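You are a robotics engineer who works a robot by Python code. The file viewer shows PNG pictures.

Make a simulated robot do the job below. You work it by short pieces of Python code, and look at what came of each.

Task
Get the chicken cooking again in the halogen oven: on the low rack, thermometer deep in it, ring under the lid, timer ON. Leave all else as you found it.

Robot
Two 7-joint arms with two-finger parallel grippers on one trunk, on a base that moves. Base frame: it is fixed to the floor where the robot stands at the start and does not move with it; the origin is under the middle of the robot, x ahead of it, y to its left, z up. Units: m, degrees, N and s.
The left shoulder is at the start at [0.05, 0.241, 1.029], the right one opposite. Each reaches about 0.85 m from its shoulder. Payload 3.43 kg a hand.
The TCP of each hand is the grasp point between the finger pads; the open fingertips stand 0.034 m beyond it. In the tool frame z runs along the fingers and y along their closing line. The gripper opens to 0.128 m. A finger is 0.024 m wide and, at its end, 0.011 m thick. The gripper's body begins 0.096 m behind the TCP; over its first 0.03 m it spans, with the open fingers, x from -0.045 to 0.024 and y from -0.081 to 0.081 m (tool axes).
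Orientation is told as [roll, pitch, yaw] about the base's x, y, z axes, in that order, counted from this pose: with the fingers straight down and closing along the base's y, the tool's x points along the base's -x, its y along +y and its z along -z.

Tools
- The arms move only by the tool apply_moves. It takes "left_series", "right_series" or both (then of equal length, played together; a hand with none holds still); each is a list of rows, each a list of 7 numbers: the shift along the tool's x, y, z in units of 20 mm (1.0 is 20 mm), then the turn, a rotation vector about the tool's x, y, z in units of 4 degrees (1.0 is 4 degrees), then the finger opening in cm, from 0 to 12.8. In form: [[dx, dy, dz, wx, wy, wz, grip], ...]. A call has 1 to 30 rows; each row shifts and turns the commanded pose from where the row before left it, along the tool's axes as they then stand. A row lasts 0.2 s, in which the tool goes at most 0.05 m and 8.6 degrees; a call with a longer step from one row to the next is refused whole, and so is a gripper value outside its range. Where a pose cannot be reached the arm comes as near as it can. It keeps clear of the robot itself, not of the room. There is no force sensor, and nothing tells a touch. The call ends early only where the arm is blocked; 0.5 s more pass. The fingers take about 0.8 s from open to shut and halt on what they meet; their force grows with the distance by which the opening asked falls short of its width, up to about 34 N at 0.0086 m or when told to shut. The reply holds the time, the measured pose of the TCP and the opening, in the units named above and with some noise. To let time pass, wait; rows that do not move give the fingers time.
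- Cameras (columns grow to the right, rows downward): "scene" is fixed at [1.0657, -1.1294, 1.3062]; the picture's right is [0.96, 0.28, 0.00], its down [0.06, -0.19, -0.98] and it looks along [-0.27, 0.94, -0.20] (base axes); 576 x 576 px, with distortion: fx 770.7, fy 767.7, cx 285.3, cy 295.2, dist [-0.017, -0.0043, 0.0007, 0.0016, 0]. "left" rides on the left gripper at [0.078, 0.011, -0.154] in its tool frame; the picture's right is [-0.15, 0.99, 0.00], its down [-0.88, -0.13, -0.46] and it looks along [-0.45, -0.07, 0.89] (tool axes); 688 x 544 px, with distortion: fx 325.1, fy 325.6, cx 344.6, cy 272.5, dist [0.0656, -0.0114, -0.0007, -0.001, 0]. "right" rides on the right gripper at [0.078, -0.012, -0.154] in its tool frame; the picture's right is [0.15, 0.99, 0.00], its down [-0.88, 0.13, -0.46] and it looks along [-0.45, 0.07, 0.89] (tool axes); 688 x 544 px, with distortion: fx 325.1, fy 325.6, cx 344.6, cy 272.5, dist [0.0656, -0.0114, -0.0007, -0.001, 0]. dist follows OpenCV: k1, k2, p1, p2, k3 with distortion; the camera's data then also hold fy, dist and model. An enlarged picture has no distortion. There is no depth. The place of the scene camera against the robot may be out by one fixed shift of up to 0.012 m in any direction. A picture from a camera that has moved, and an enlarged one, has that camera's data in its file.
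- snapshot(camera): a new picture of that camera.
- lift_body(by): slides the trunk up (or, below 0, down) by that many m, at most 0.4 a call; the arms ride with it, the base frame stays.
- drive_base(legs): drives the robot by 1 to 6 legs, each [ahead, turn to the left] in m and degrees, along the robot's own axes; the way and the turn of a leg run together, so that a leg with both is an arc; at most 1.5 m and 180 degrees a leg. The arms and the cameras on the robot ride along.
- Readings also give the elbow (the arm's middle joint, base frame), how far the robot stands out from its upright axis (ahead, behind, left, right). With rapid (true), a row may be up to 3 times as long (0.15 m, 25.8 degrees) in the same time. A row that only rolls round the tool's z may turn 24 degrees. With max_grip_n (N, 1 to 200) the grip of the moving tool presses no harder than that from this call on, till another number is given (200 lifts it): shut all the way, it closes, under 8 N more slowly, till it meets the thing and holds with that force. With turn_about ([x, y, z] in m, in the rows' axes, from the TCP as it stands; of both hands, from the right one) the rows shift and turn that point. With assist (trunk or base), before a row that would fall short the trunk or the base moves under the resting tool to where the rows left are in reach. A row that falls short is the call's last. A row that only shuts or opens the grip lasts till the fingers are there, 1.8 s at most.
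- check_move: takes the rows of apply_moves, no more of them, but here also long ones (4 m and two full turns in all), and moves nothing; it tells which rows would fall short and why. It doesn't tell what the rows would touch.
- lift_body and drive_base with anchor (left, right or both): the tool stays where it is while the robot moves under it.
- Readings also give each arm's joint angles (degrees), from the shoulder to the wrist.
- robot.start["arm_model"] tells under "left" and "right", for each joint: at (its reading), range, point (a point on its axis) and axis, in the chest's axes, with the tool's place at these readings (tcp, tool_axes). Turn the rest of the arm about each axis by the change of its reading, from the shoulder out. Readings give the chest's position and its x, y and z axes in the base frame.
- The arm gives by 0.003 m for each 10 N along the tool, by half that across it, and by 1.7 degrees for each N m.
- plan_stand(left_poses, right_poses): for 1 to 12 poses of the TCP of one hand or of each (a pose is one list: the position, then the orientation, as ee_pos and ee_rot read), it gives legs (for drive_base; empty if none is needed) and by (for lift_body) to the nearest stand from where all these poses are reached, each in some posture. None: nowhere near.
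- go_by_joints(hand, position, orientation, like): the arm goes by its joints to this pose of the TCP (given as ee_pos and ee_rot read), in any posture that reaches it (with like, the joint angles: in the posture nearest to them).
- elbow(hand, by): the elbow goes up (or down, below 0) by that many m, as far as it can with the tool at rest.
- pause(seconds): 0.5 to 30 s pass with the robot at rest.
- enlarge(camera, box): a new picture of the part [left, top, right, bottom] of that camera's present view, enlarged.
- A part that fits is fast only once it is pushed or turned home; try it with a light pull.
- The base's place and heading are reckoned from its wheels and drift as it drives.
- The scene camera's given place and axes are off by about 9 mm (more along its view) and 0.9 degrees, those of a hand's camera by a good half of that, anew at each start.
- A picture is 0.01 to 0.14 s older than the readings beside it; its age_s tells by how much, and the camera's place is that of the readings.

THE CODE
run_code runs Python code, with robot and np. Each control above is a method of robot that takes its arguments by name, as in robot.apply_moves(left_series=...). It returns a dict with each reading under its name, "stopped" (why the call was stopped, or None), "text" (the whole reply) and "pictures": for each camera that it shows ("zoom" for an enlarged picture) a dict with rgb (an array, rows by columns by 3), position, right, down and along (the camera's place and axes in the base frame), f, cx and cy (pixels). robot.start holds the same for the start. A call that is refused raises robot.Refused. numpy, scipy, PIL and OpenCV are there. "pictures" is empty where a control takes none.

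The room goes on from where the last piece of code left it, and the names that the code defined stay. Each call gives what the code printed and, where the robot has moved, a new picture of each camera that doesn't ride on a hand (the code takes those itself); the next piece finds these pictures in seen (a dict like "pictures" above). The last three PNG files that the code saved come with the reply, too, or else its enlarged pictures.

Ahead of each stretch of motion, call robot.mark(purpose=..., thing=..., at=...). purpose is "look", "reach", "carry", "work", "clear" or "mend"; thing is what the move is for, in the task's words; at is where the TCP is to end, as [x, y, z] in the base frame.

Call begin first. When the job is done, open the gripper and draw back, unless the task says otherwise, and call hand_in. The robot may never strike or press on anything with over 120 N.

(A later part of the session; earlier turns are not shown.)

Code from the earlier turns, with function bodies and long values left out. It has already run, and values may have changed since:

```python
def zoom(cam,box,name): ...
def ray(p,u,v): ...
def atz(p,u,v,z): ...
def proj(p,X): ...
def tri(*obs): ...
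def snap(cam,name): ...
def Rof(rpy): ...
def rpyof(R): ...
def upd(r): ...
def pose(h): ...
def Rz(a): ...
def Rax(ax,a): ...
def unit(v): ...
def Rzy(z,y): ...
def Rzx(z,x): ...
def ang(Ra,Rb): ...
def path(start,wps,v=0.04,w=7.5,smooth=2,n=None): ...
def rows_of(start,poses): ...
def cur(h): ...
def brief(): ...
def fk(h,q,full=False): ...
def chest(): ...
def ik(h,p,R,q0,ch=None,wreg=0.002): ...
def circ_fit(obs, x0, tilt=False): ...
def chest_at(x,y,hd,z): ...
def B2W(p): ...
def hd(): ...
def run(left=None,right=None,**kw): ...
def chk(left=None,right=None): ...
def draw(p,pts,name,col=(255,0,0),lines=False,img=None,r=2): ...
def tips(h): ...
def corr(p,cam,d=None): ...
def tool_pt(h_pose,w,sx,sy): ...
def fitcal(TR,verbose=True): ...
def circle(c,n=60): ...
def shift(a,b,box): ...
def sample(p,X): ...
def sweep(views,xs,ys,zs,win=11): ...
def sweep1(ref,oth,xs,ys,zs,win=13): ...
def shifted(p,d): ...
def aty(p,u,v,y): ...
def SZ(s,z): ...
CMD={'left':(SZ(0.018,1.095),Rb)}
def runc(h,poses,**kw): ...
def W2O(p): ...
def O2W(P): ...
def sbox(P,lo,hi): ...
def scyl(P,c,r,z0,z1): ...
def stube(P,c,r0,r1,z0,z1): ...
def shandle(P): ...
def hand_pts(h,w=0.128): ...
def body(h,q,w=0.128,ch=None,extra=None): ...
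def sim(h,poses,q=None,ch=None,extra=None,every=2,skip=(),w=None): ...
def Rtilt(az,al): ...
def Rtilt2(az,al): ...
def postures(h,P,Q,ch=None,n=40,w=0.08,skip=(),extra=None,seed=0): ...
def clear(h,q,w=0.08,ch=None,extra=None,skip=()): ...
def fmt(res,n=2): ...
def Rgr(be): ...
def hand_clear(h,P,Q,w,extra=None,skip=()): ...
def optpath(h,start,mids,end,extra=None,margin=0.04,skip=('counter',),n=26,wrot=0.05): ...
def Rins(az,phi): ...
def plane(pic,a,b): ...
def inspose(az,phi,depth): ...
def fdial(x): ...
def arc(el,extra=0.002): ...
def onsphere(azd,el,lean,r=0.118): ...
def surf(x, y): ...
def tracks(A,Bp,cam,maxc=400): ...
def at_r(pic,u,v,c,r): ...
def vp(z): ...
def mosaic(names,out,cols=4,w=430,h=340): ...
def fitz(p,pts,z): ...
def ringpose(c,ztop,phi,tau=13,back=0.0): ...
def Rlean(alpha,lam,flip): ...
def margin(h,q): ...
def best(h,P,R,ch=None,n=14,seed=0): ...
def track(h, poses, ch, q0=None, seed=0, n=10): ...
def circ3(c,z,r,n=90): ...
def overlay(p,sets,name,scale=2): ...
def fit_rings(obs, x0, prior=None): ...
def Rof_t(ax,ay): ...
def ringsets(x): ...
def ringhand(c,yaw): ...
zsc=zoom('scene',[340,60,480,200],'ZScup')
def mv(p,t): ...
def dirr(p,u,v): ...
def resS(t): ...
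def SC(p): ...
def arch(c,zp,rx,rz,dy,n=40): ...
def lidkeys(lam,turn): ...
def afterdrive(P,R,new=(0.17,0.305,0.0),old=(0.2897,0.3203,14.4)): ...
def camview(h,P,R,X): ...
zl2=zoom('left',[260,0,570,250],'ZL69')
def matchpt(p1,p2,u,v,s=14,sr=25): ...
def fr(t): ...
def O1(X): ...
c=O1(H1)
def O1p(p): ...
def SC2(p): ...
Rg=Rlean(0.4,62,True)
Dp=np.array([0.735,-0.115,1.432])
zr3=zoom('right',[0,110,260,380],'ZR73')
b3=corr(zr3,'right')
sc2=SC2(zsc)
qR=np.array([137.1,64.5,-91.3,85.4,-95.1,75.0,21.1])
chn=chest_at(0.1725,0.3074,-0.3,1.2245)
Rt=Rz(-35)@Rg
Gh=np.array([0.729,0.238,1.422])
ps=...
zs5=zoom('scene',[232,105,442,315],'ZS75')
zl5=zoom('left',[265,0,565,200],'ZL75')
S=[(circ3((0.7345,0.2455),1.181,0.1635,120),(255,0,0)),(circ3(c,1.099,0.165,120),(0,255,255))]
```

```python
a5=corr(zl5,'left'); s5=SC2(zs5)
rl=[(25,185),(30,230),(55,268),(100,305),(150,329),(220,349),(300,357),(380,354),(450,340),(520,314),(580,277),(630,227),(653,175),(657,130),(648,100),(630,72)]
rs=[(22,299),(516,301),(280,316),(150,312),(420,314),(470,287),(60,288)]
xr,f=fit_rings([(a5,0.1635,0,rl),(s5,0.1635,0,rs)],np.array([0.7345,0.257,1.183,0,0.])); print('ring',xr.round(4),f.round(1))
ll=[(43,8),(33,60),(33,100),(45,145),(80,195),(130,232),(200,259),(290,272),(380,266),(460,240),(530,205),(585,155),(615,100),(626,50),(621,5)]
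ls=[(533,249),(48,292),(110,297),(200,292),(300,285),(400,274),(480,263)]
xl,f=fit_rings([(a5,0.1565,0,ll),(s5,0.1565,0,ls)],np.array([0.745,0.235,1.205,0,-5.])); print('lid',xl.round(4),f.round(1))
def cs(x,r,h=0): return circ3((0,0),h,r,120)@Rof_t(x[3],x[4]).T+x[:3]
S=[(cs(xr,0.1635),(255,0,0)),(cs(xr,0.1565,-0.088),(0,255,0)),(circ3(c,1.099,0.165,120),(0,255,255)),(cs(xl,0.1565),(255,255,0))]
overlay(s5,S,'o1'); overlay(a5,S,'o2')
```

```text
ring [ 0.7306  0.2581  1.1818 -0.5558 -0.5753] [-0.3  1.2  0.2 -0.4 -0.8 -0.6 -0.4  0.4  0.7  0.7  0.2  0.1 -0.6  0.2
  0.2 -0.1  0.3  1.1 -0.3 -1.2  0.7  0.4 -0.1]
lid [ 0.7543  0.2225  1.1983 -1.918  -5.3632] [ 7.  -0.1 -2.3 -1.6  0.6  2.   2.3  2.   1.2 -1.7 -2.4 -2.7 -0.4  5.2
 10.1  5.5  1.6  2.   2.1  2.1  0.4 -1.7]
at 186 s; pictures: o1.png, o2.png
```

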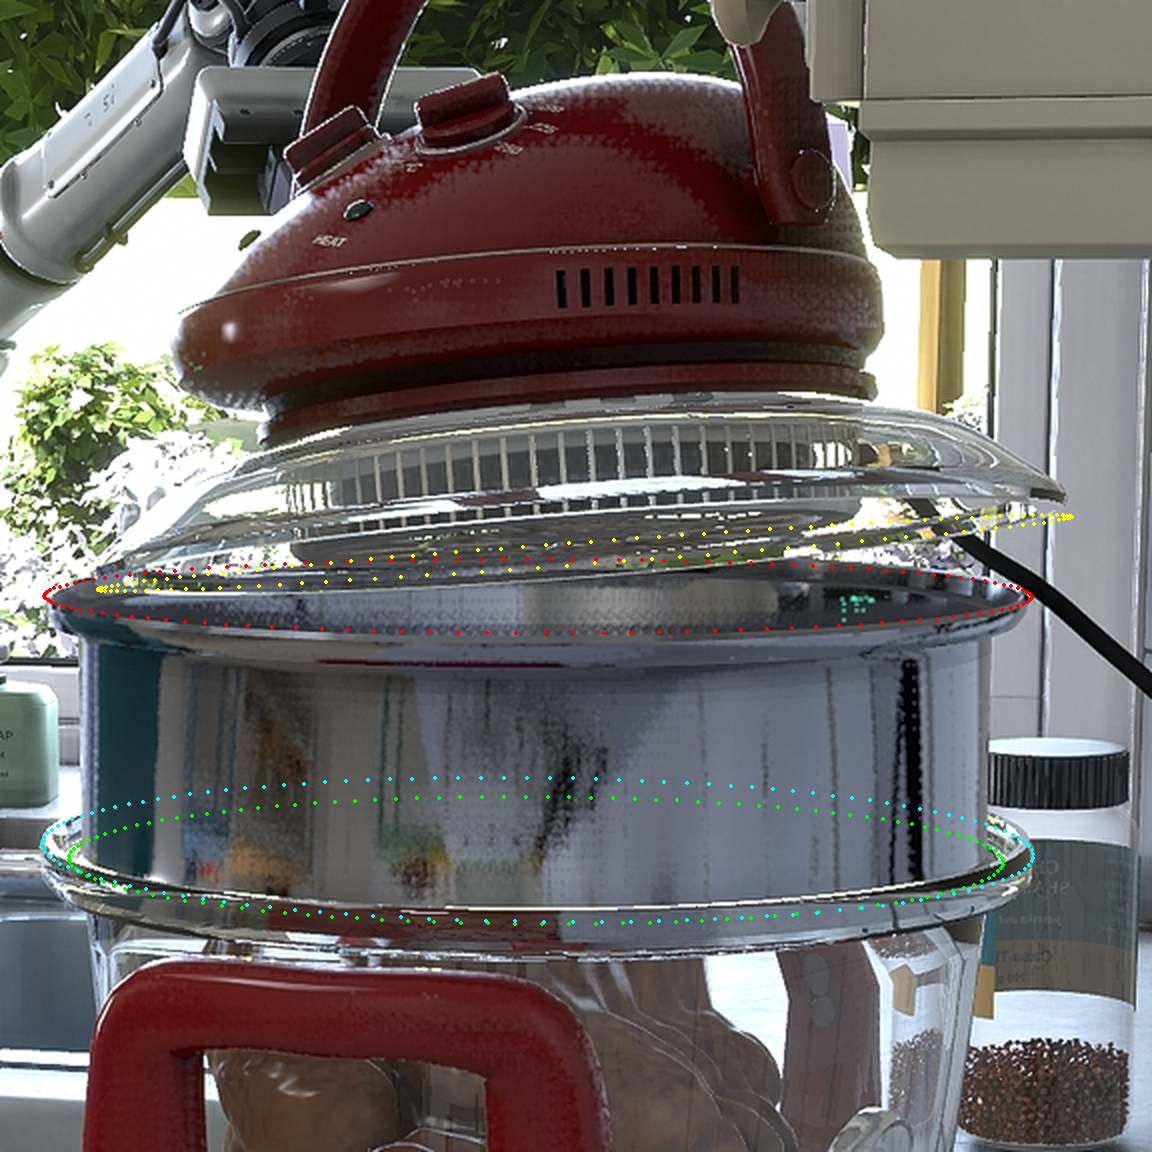

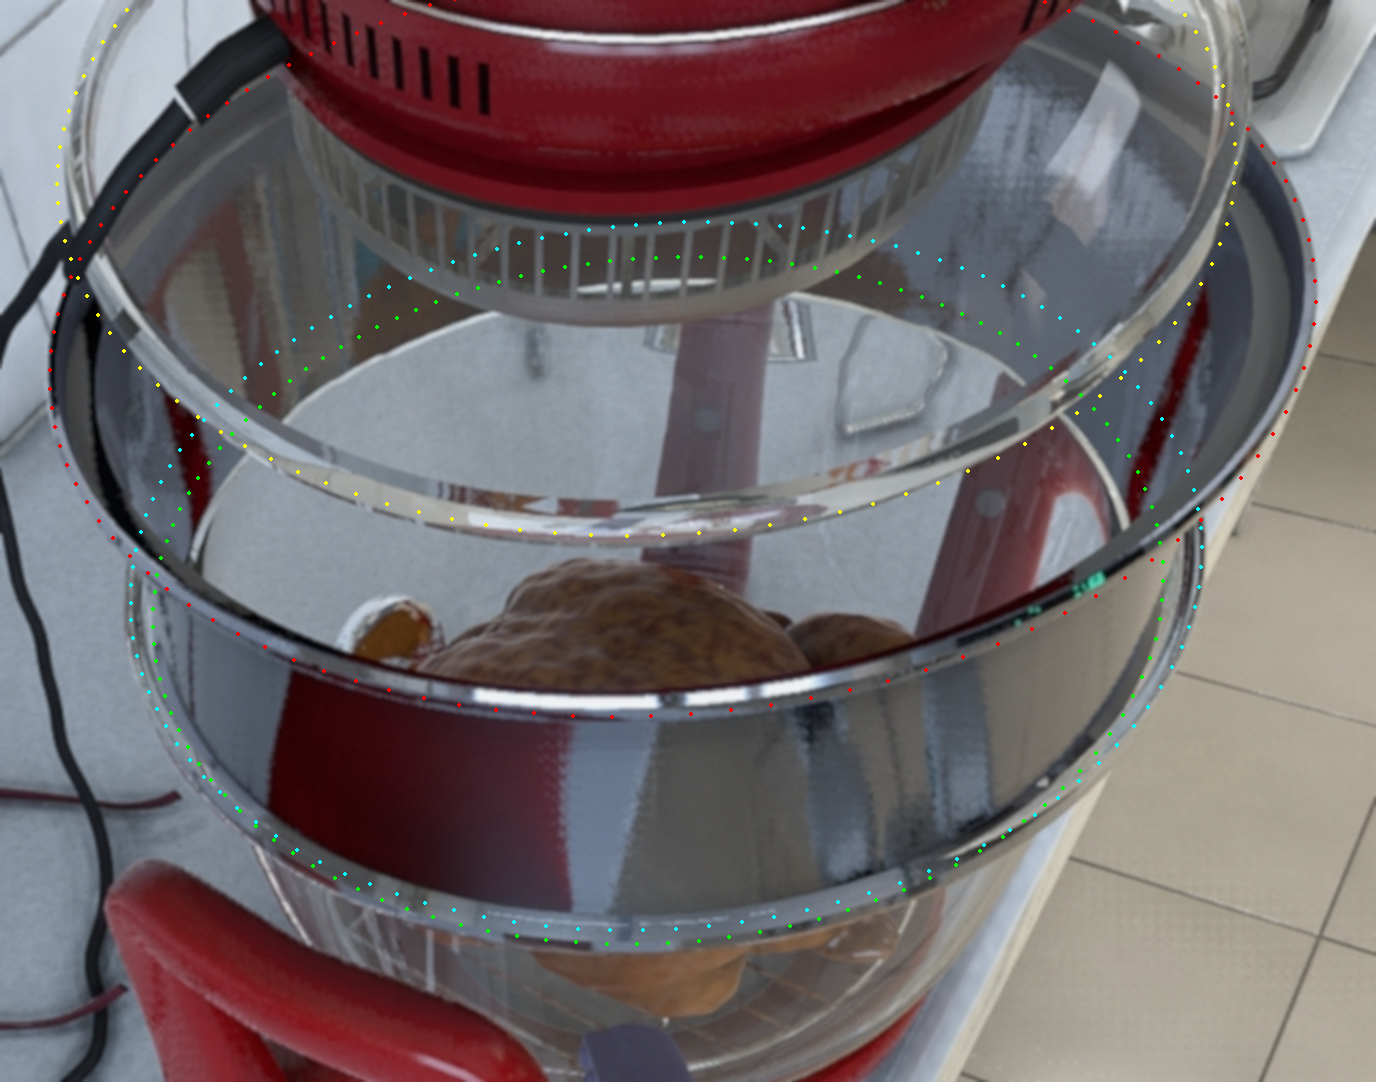

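```python
ls=[(533,249),(48,289),(110,297),(200,292),(300,285),(400,274),(480,263),(165,265),(250,256),(350,250),(450,249)]
xl,f=fit_rings([(a5,0.1565,0,ll),(s5,0.1565,0,ls)],np.array([0.75,0.225,1.205,-7,-5.])); print('lid',xl.round(4),f.round(1))
S=[(cs(xr,0.1635),(255,0,0)),(cs(xl,0.1565),(255,255,0))]
overlay(s5,S,'o1'); overlay(a5,S,'o2')
zl6=zoom('left',[260,0,570,250],'ZL76'); p_old=corr(zl2,'left'); p_new=corr(zl6,'left')
for (u,v),z in [((80,425),1.07),((257,522),1.07),((92,381),0.915),((200,295),1.0),((420,202),0.915),((625,392),0.0)]:
    u2,v2,s=matchpt(p_old,p_new,u,v,s=12,sr=12); print((u,v),(int(u2),int(v2)),round(float(s),2),(1000*(atz(p_new,u2,v2,z)-atz(p_old,u,v,z))).round(1))
```

```text
lid [ 0.7566  0.2166  1.202  -6.5569 -6.4223] [ 4.   0.4 -0.   0.6  1.1  0.9  0.1 -0.4 -0.4 -1.9 -0.7  0.1  0.6  2.4
  3.8  0.6 -0.9 -2.8 -1.1 -0.6  0.8  1.5 -0.1 -0.5  0.2  2.1]
(80, 425) (83, 425) 0.97 [-2.4  1.2  0. ]
(257, 522) (259, 523) 0.99 [-1.3  1.9  0. ]
(92, 381) (92, 381) 0.99 [-1.5  2.7  0. ]
(200, 295) (201, 295) 0.86 [-1.9  2.7  0. ]
(420, 202) (422, 201) 0.88 [-2.2  2.   0. ]
(625, 392) (625, 393) 0.64 [-3.3  8.2  0. ]
at 186 s; pictures: o1.png, o2.png, ZL76.png
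```

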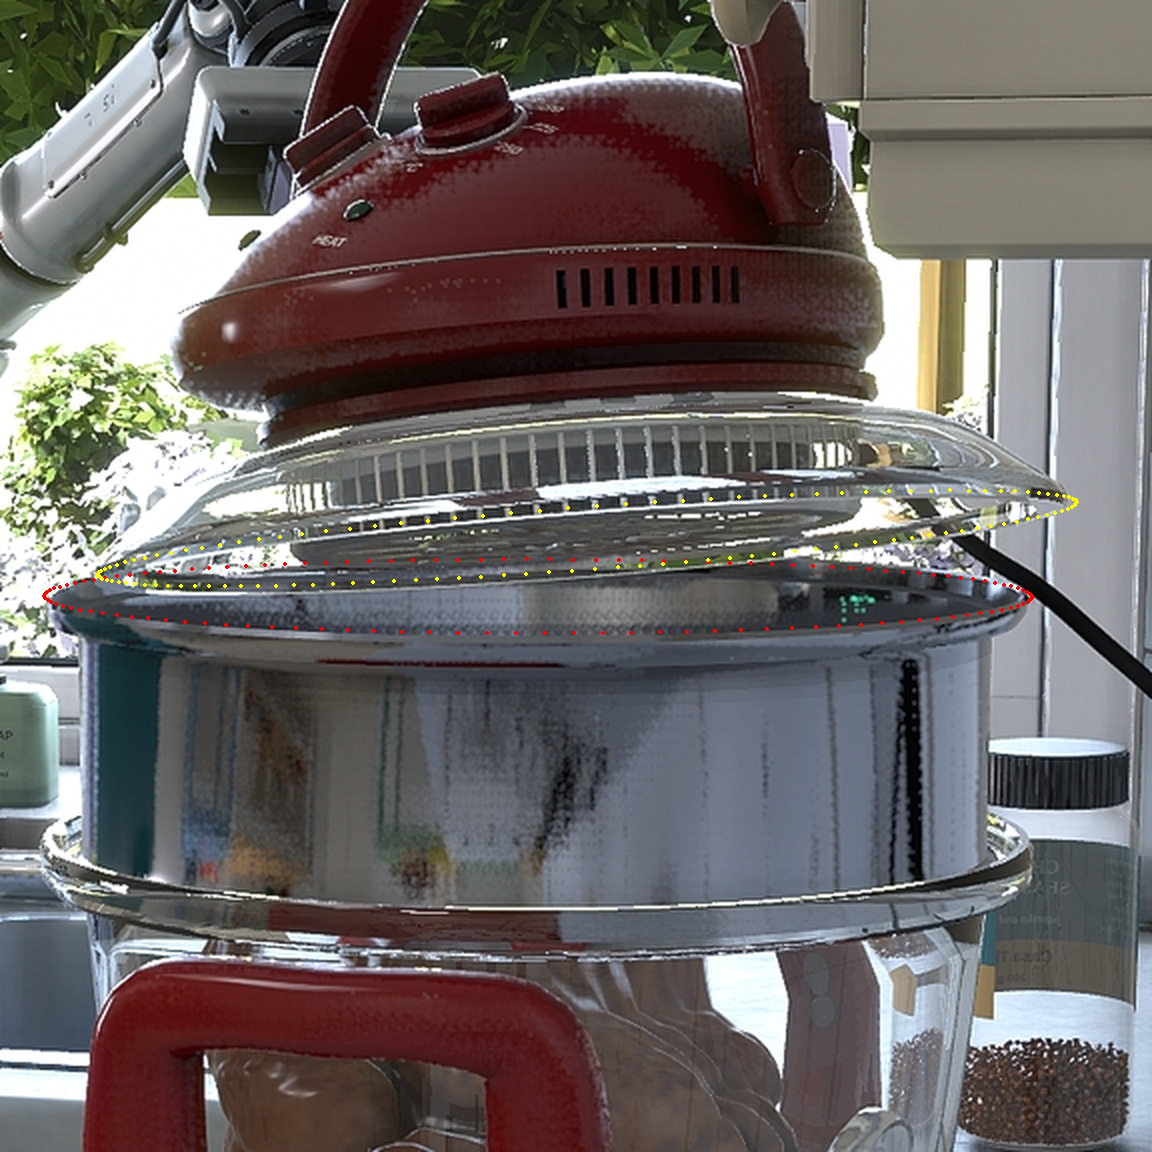

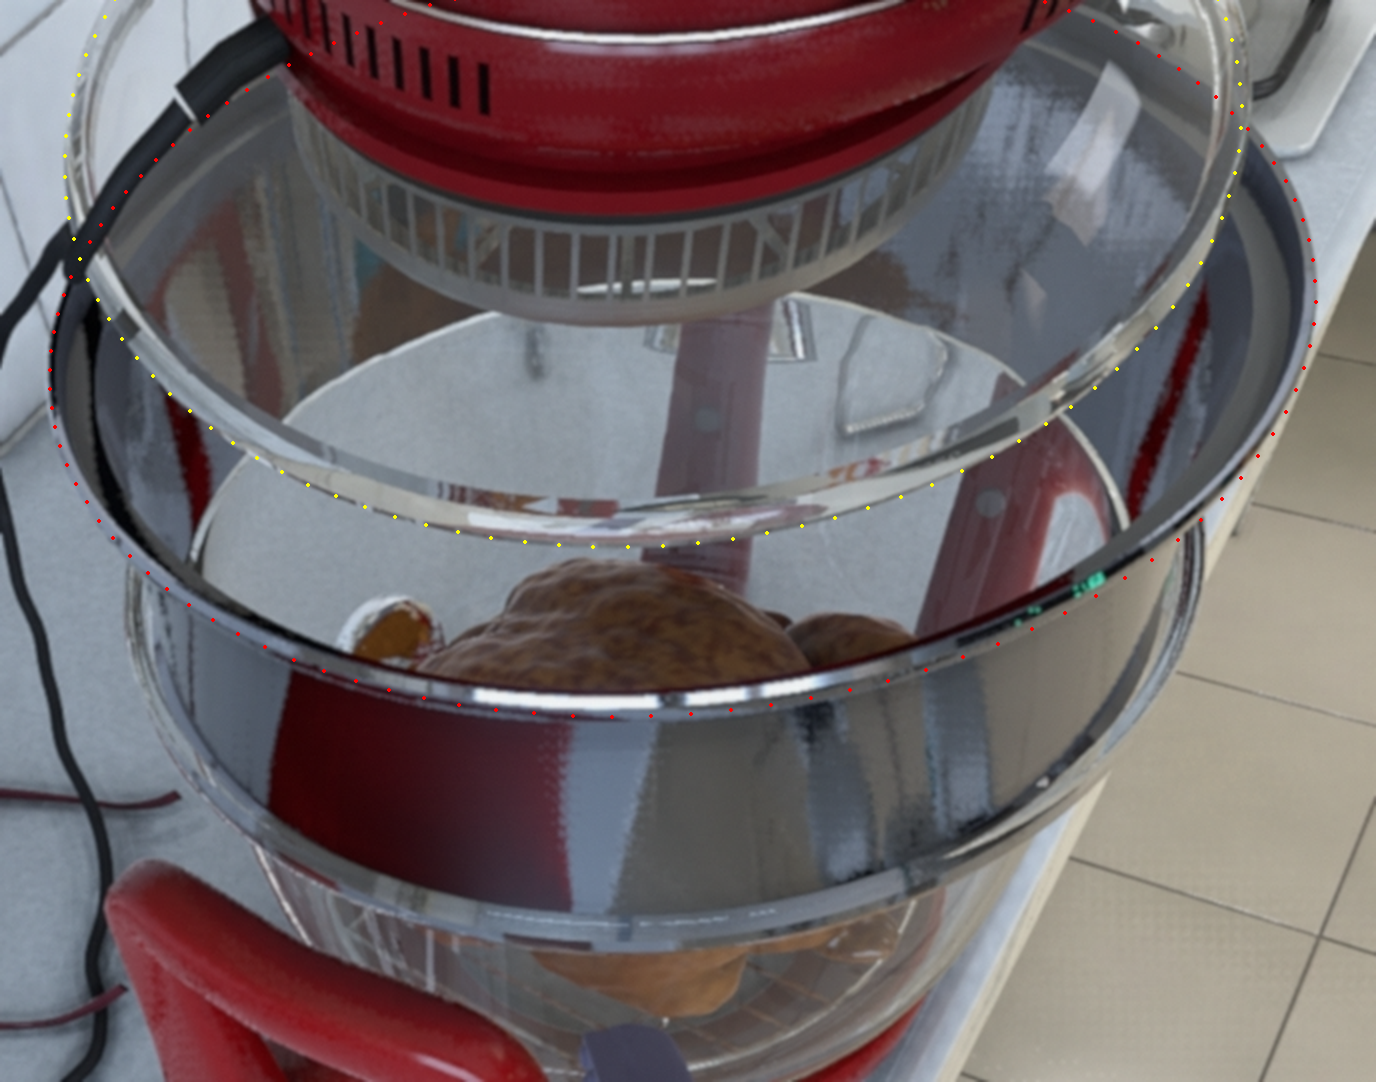

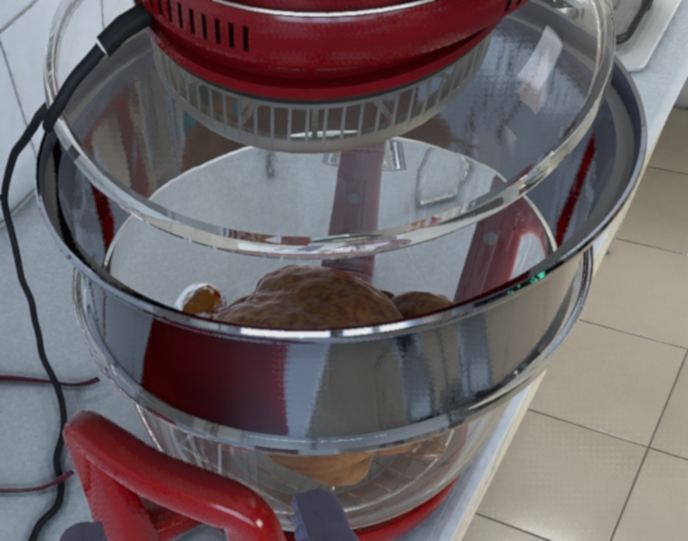

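```python
Pc,Rc=CMD['right'][:2]
Rl_=Rof_t(xl[3],xl[4]); relRl=Rl_.T@Rc; relPl=Rl_.T@(Pc-xl[:3])
def lidhand(c,yaw):
    Q=Rz(yaw); return np.array(c)+Q@relPl, Q@relRl
print(relPl, rpyof(relRl))
qR=np.array([141.6,-1.7,-103.7,64.5,-100.3,102.5,84.9])
for yw in (0,5,10):
    ks=[lidhand((0.731,0.257,1.197),yw),lidhand((0.731,0.257,1.168),yw)]
    r=track('right',ks,chn,q0=qR); print(yw,ks[0][0].round(4),None if r is None else (round(r[0]),[q.round().astype(int).tolist() for q in r[1]]))
    chk(right=[(P,R,0) for P,R in ks])
```

```text
[-0.0027 -0.0039  0.2227] [ -2.8941  52.9523 142.952 ]
0 [0.7283 0.2531 1.4197] (11, [[139, -6, -101, 52, -96, 104, 80], [138, -4, -101, 59, -96, 103, 86]])
2 rows: every row is in reach
5 [0.7286 0.2528 1.4197] (14, [[140, -2, -100, 57, -96, 101, 79], [138, 0, -100, 65, -96, 100, 84]])
2 rows: every row is in reach
10 [0.729  0.2526 1.4197] (17, [[140, 1, -98, 62, -96, 98, 77], [139, 3, -99, 69, -96, 97, 83]])
2 rows: every row is in reach
at 186 s; pictures: scene
```

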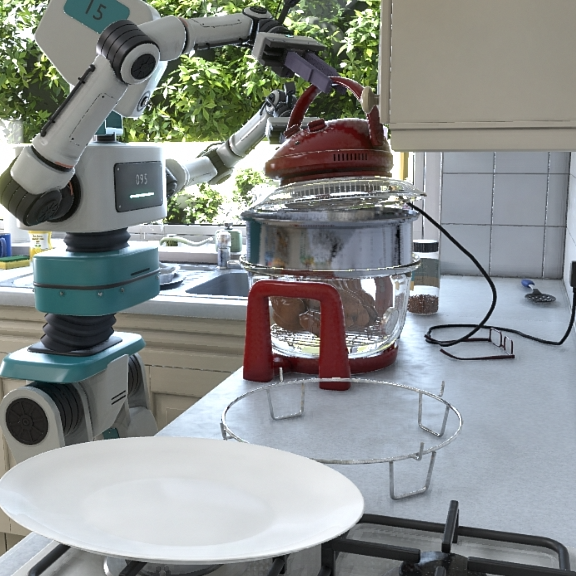

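```python
robot.mark(purpose='mend',thing='lid',at=[float(v) for v in lidhand((0.731,0.257,1.198),7)[0]])
Pn,Rn=lidhand((0.731,0.257,1.198),7)
ps=path((Pc,Rc,0),[(Pn,Rn,0)],v=0.008,w=3)
print(len(ps)); runc('right',ps)
zs5=zoom('scene',[232,105,442,315],'ZS77'); zl5=zoom('left',[265,0,565,200],'ZL77')
a5=corr(zl5,'left'); s5=SC2(zs5)
S=[(cs(xr,0.1635),(255,0,0)),(cs(np.array([0.731,0.257,1.198,0,0]),0.1565),(255,255,0))]
overlay(s5,S,'o1'); overlay(a5,S,'o2')
```

```text
5
right [0.7305 0.2529 1.4187] [-2.4, 53.2, 150.5] w 0.0267 dev [ 1.7043  0.1491 -2.0427] 0.4
at 188 s; pictures: scene, ZL77.png, o1.png, o2.png
```

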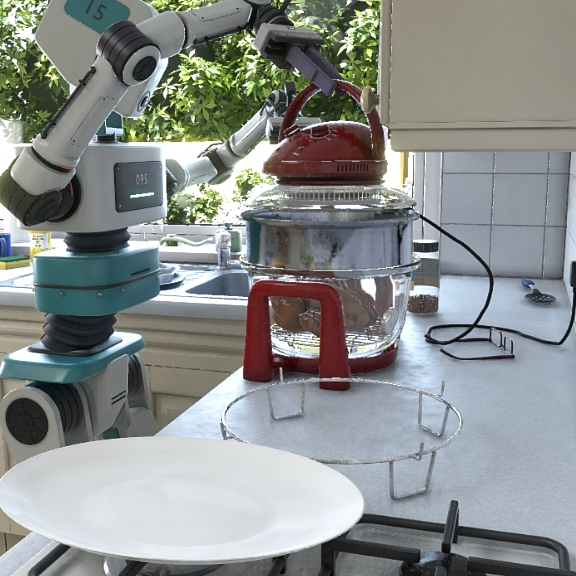

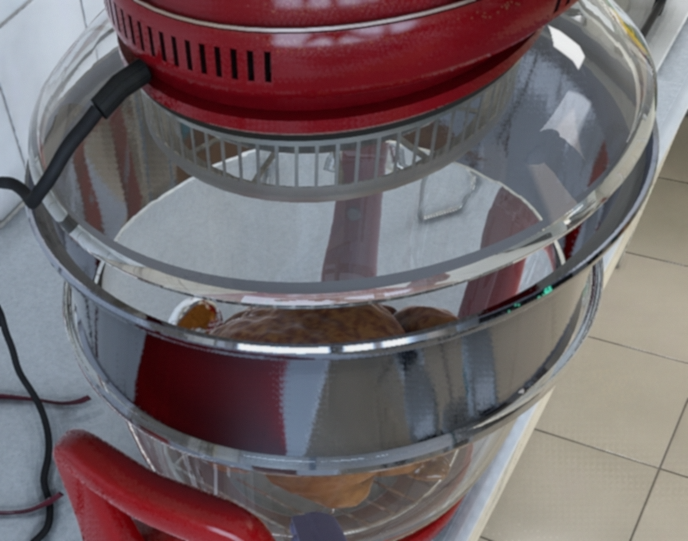

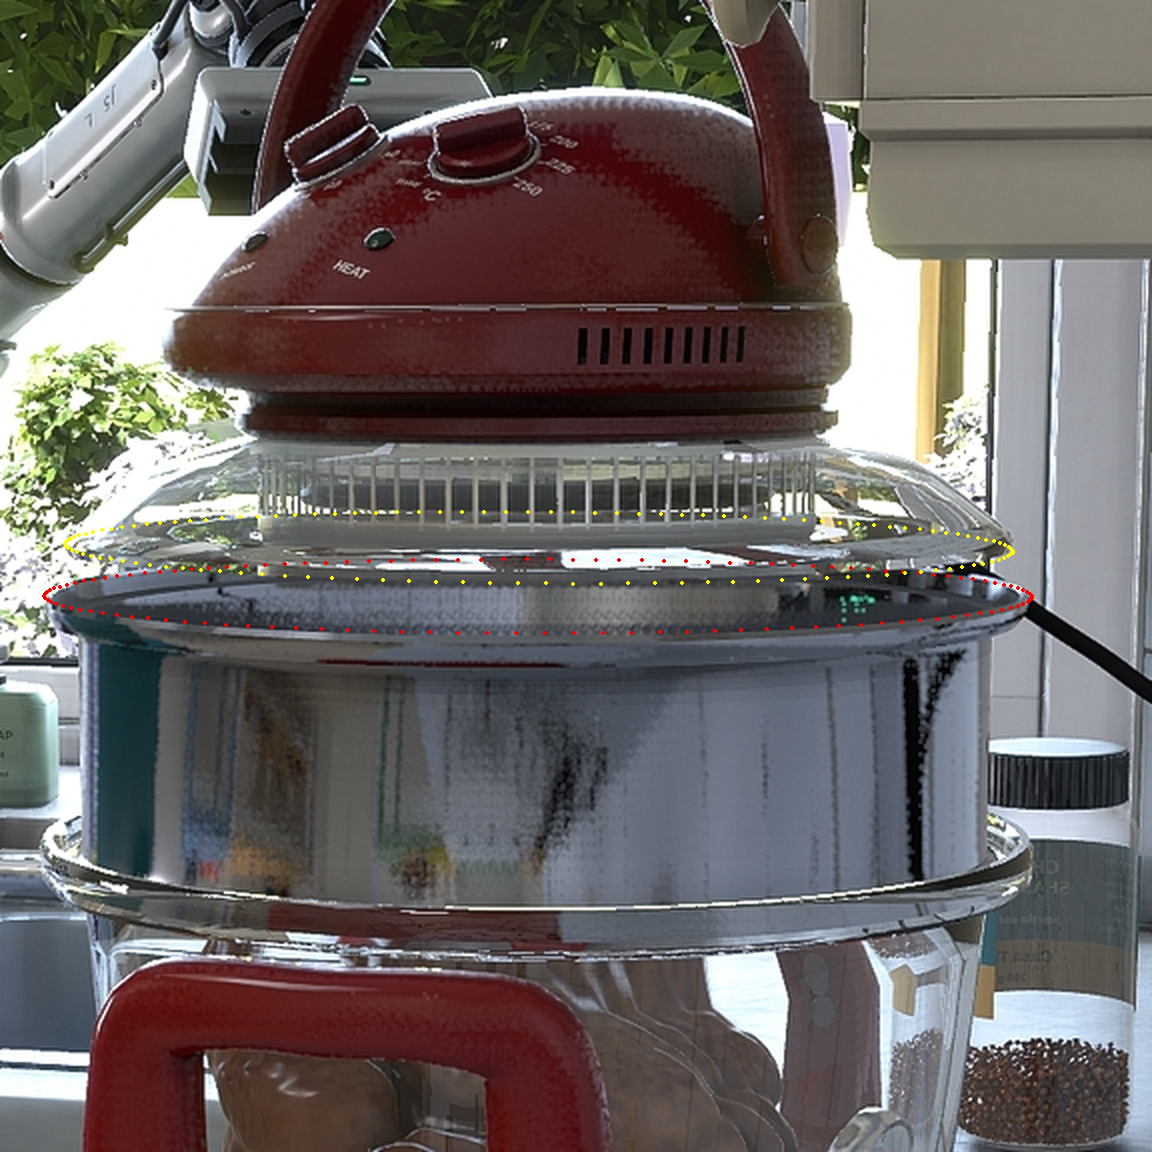

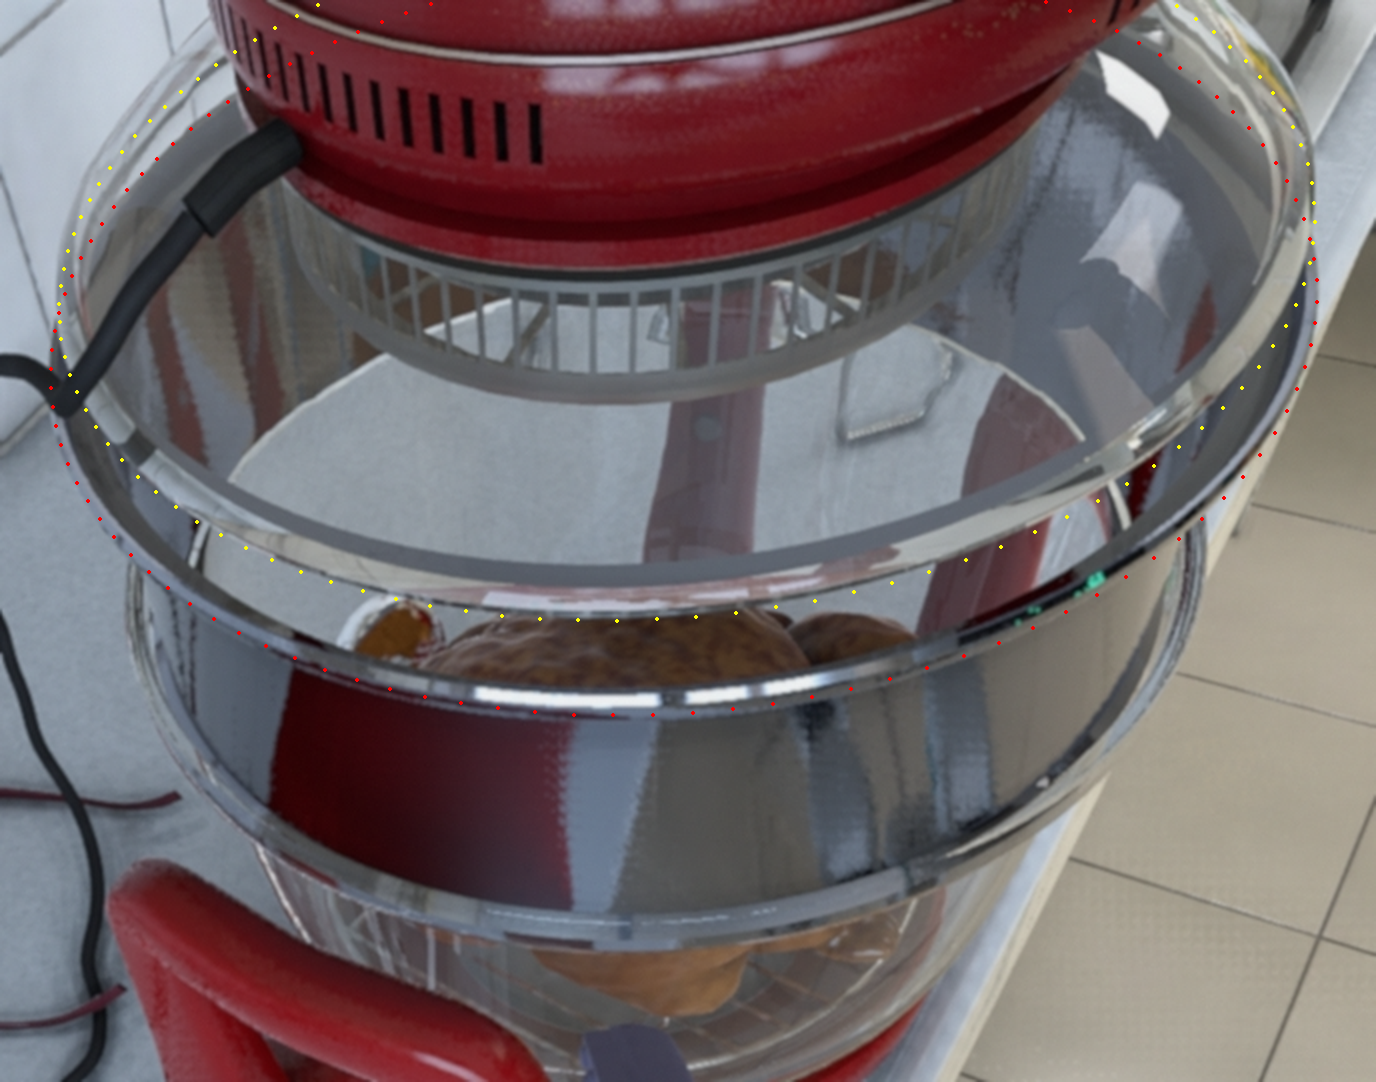

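```python
z1=zoom('left',[220,20,330,130],'ZLc'); z2=zoom('scene',[370,170,466,266],'ZSc'); z3=zoom('right',[90,260,250,380],'ZRc')
```

```text
at 188 s; pictures: ZLc.png, ZSc.png, ZRc.png
```

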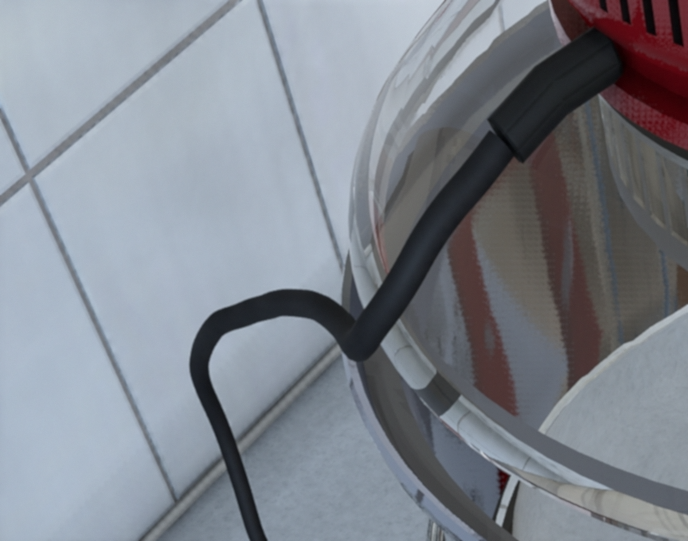

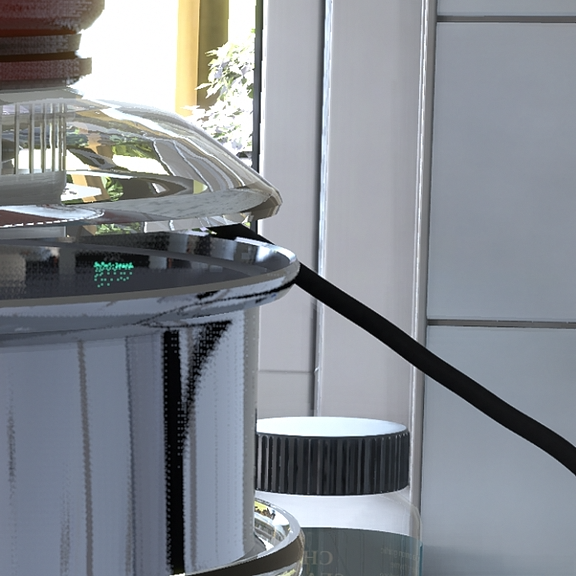

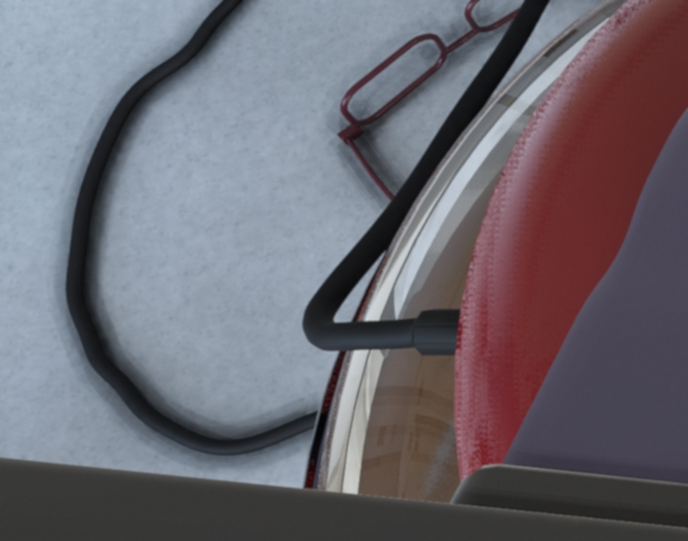

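```python
robot.mark(purpose='carry',thing='lid',at=[float(v) for v in lidhand((0.731,0.2575,1.168),7)[0]])
runc('right',[(*lidhand((0.731,0.2575,z),7),0) for z in (1.191,1.184,1.178,1.173,1.169)])
zs5=zoom('scene',[232,105,442,315],'ZS78'); zl5=zoom('left',[265,0,565,200],'ZL78')
```

```text
right [0.7286 0.253  1.3967] [-3.3, 52.3, 149.7] w 0.0267 dev [-0.1957 -0.2509  4.9573] 0.7
at 189 s; pictures: scene, ZS78.png, ZL78.png
```

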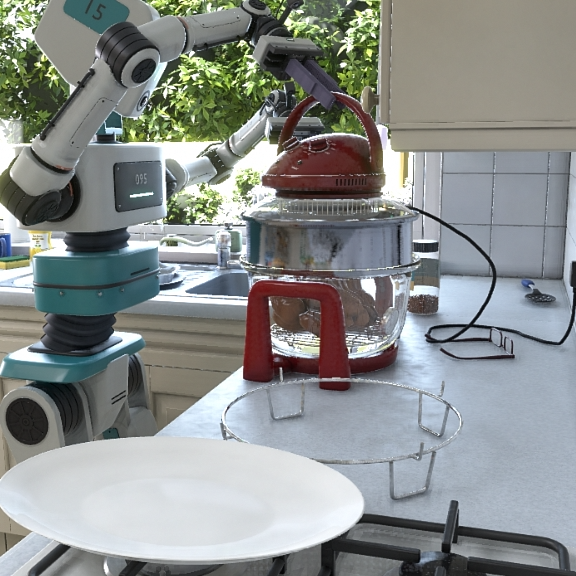

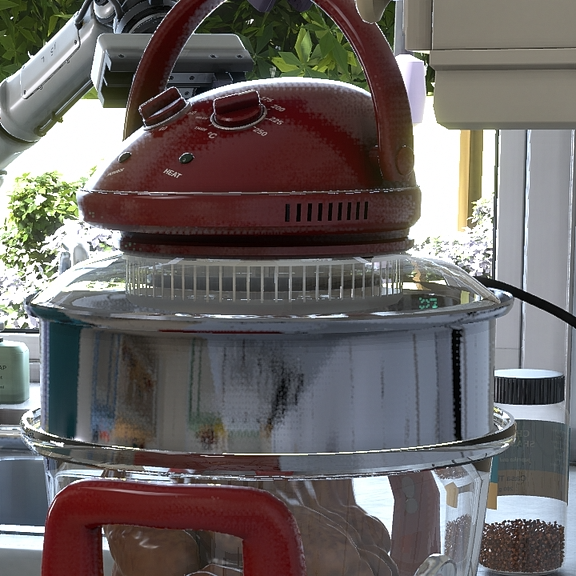

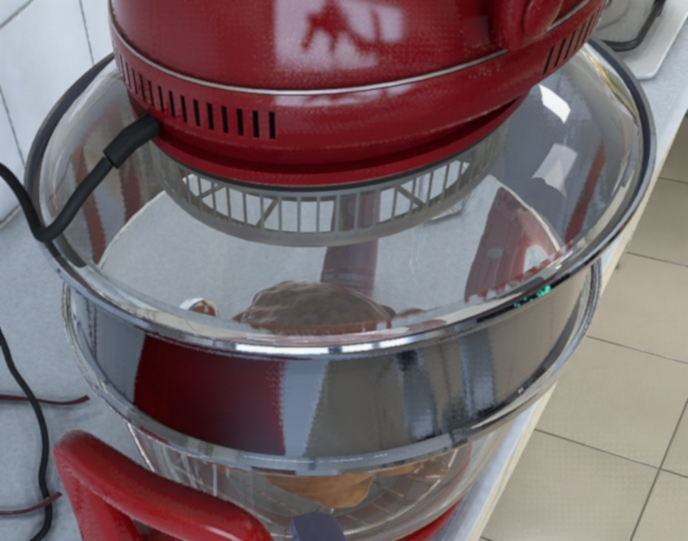

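```python
Ps,Rs=lidhand((0.731,0.2575,1.173),7)
runc('right',[(Ps,Rs,0),(Ps,Rs,4.5)])
brief()
zs5=zoom('scene',[232,75,442,285],'ZS79'); zl5=zoom('left',[265,0,565,200],'ZL79'); pR=snap('right','R79')
```

```text
right [0.7281 0.2526 1.3962] [-3.1, 52.7, 149.9] w 0.0446 dev [-0.6957 -0.6509  0.4573] 0.3
left [0.6026, 0.5807, 1.2706] [0.1, 56.0, 126.0] w 0.0501 q [131.3, 85.9, -96.9, 112.9, -52.4, 67.4, -20.9] el [0.261, 0.8592, 1.2503]
right [0.7281, 0.2526, 1.3962] [-3.1, 52.7, 149.9] w 0.0446 q [138.9, 1.8, -99.0, 66.1, -95.9, 99.8, 82.9] el [0.4292, 0.0759, 1.4572]
base [0.1725, 0.3074, -0.3] chest [0.1738, 0.31, 1.2217] t 190.2 stopped None
at 190 s; pictures: scene, ZS79.png, ZL79.png, R79.png
```

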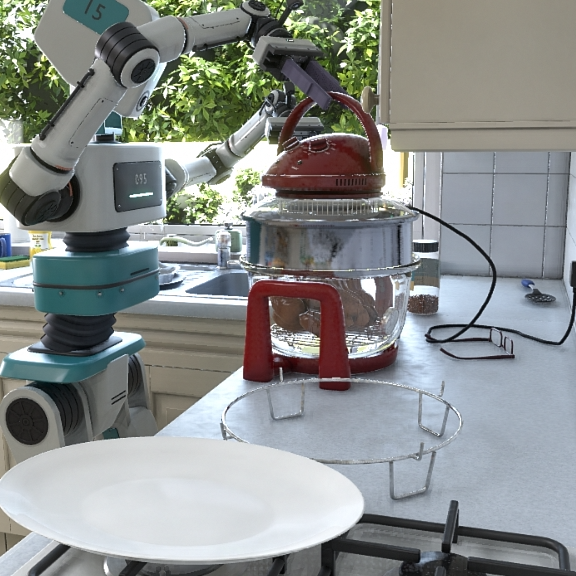

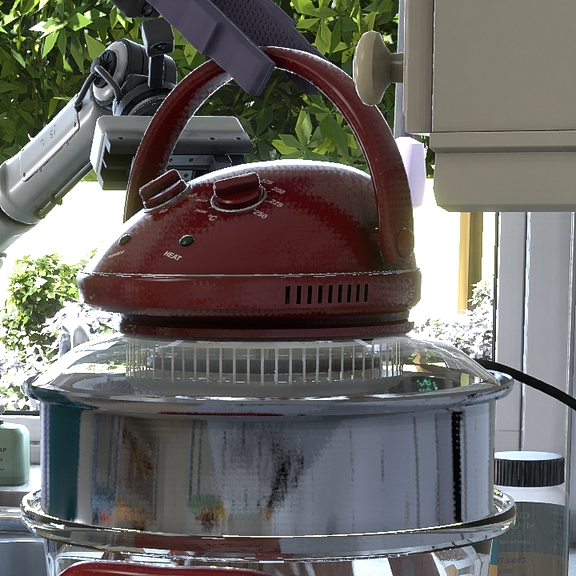

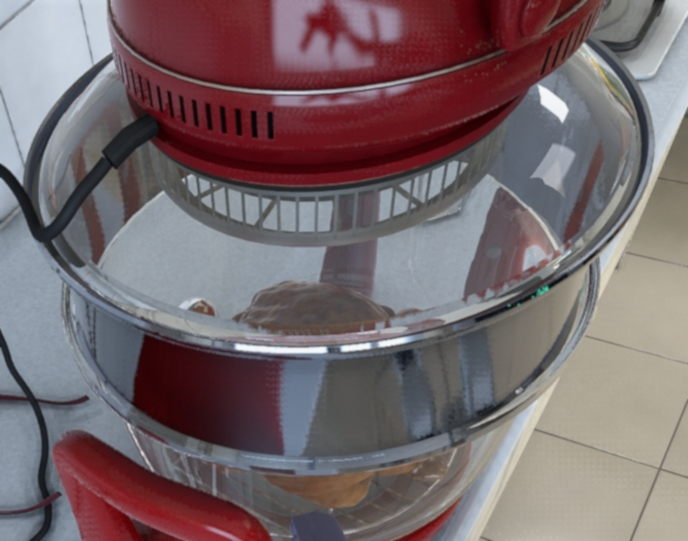

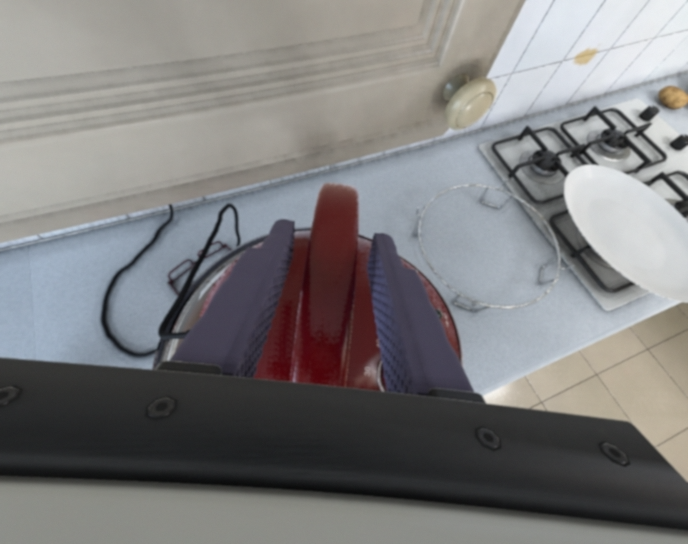

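```python
s5=SC2(zs5); Pm,Rm=pose('right')[:2]
yv=Rm[:,1]; print(yv)
u_=unit(np.array([yv[0],yv[1],0])); u_=u_*np.sign(u_[1]); b_=np.array([u_[1],-u_[0],0]); zv=np.array([0,0,1.])
print(np.degrees(np.arctan2(u_[1],u_[0])))
LC2=np.array([0.7315,0.2565,0])
d=dirr(s5,404,242); o=np.array(s5['position']); tt=((LC2-o)@u_)/(d@u_); X=o+tt*d; print('cap',X,(X-LC2)@b_)
HC=np.array([LC2[0],LC2[1],X[2]])
def archpts(f,r,w,n=50):
    t=np.linspace(0,np.pi,n); f=np.radians(f); e=np.sin(f)*u_+np.cos(f)*zv; nn=np.cos(f)*u_-np.sin(f)*zv
    return HC+r*(np.outer(np.cos(t),b_)+np.outer(np.sin(t),e))+w*nn
S=[(archpts(0,0.121,-0.013),(255,255,0)),(archpts(0,0.108,-0.013),(0,255,0)),(archpts(0,0.121,0.013),(0,255,255))]
zr5=zoom('right',[220,160,460,380],'ZR79')
overlay(s5,S,'o1'); overlay(corr(zr5,'right'),S,'o2')
print('TCP in hinge frame',(Pm-HC)@np.column_stack([b_,u_,zv]))
```

```text
[-0.4636 -0.8855 -0.0328]
62.36685147799399
cap [0.83   0.2049 1.2736] 0.11115327194537611
TCP in hinge frame [-0.0012 -0.005   0.1226]
at 190 s; pictures: ZR79.png, o1.png, o2.png
```

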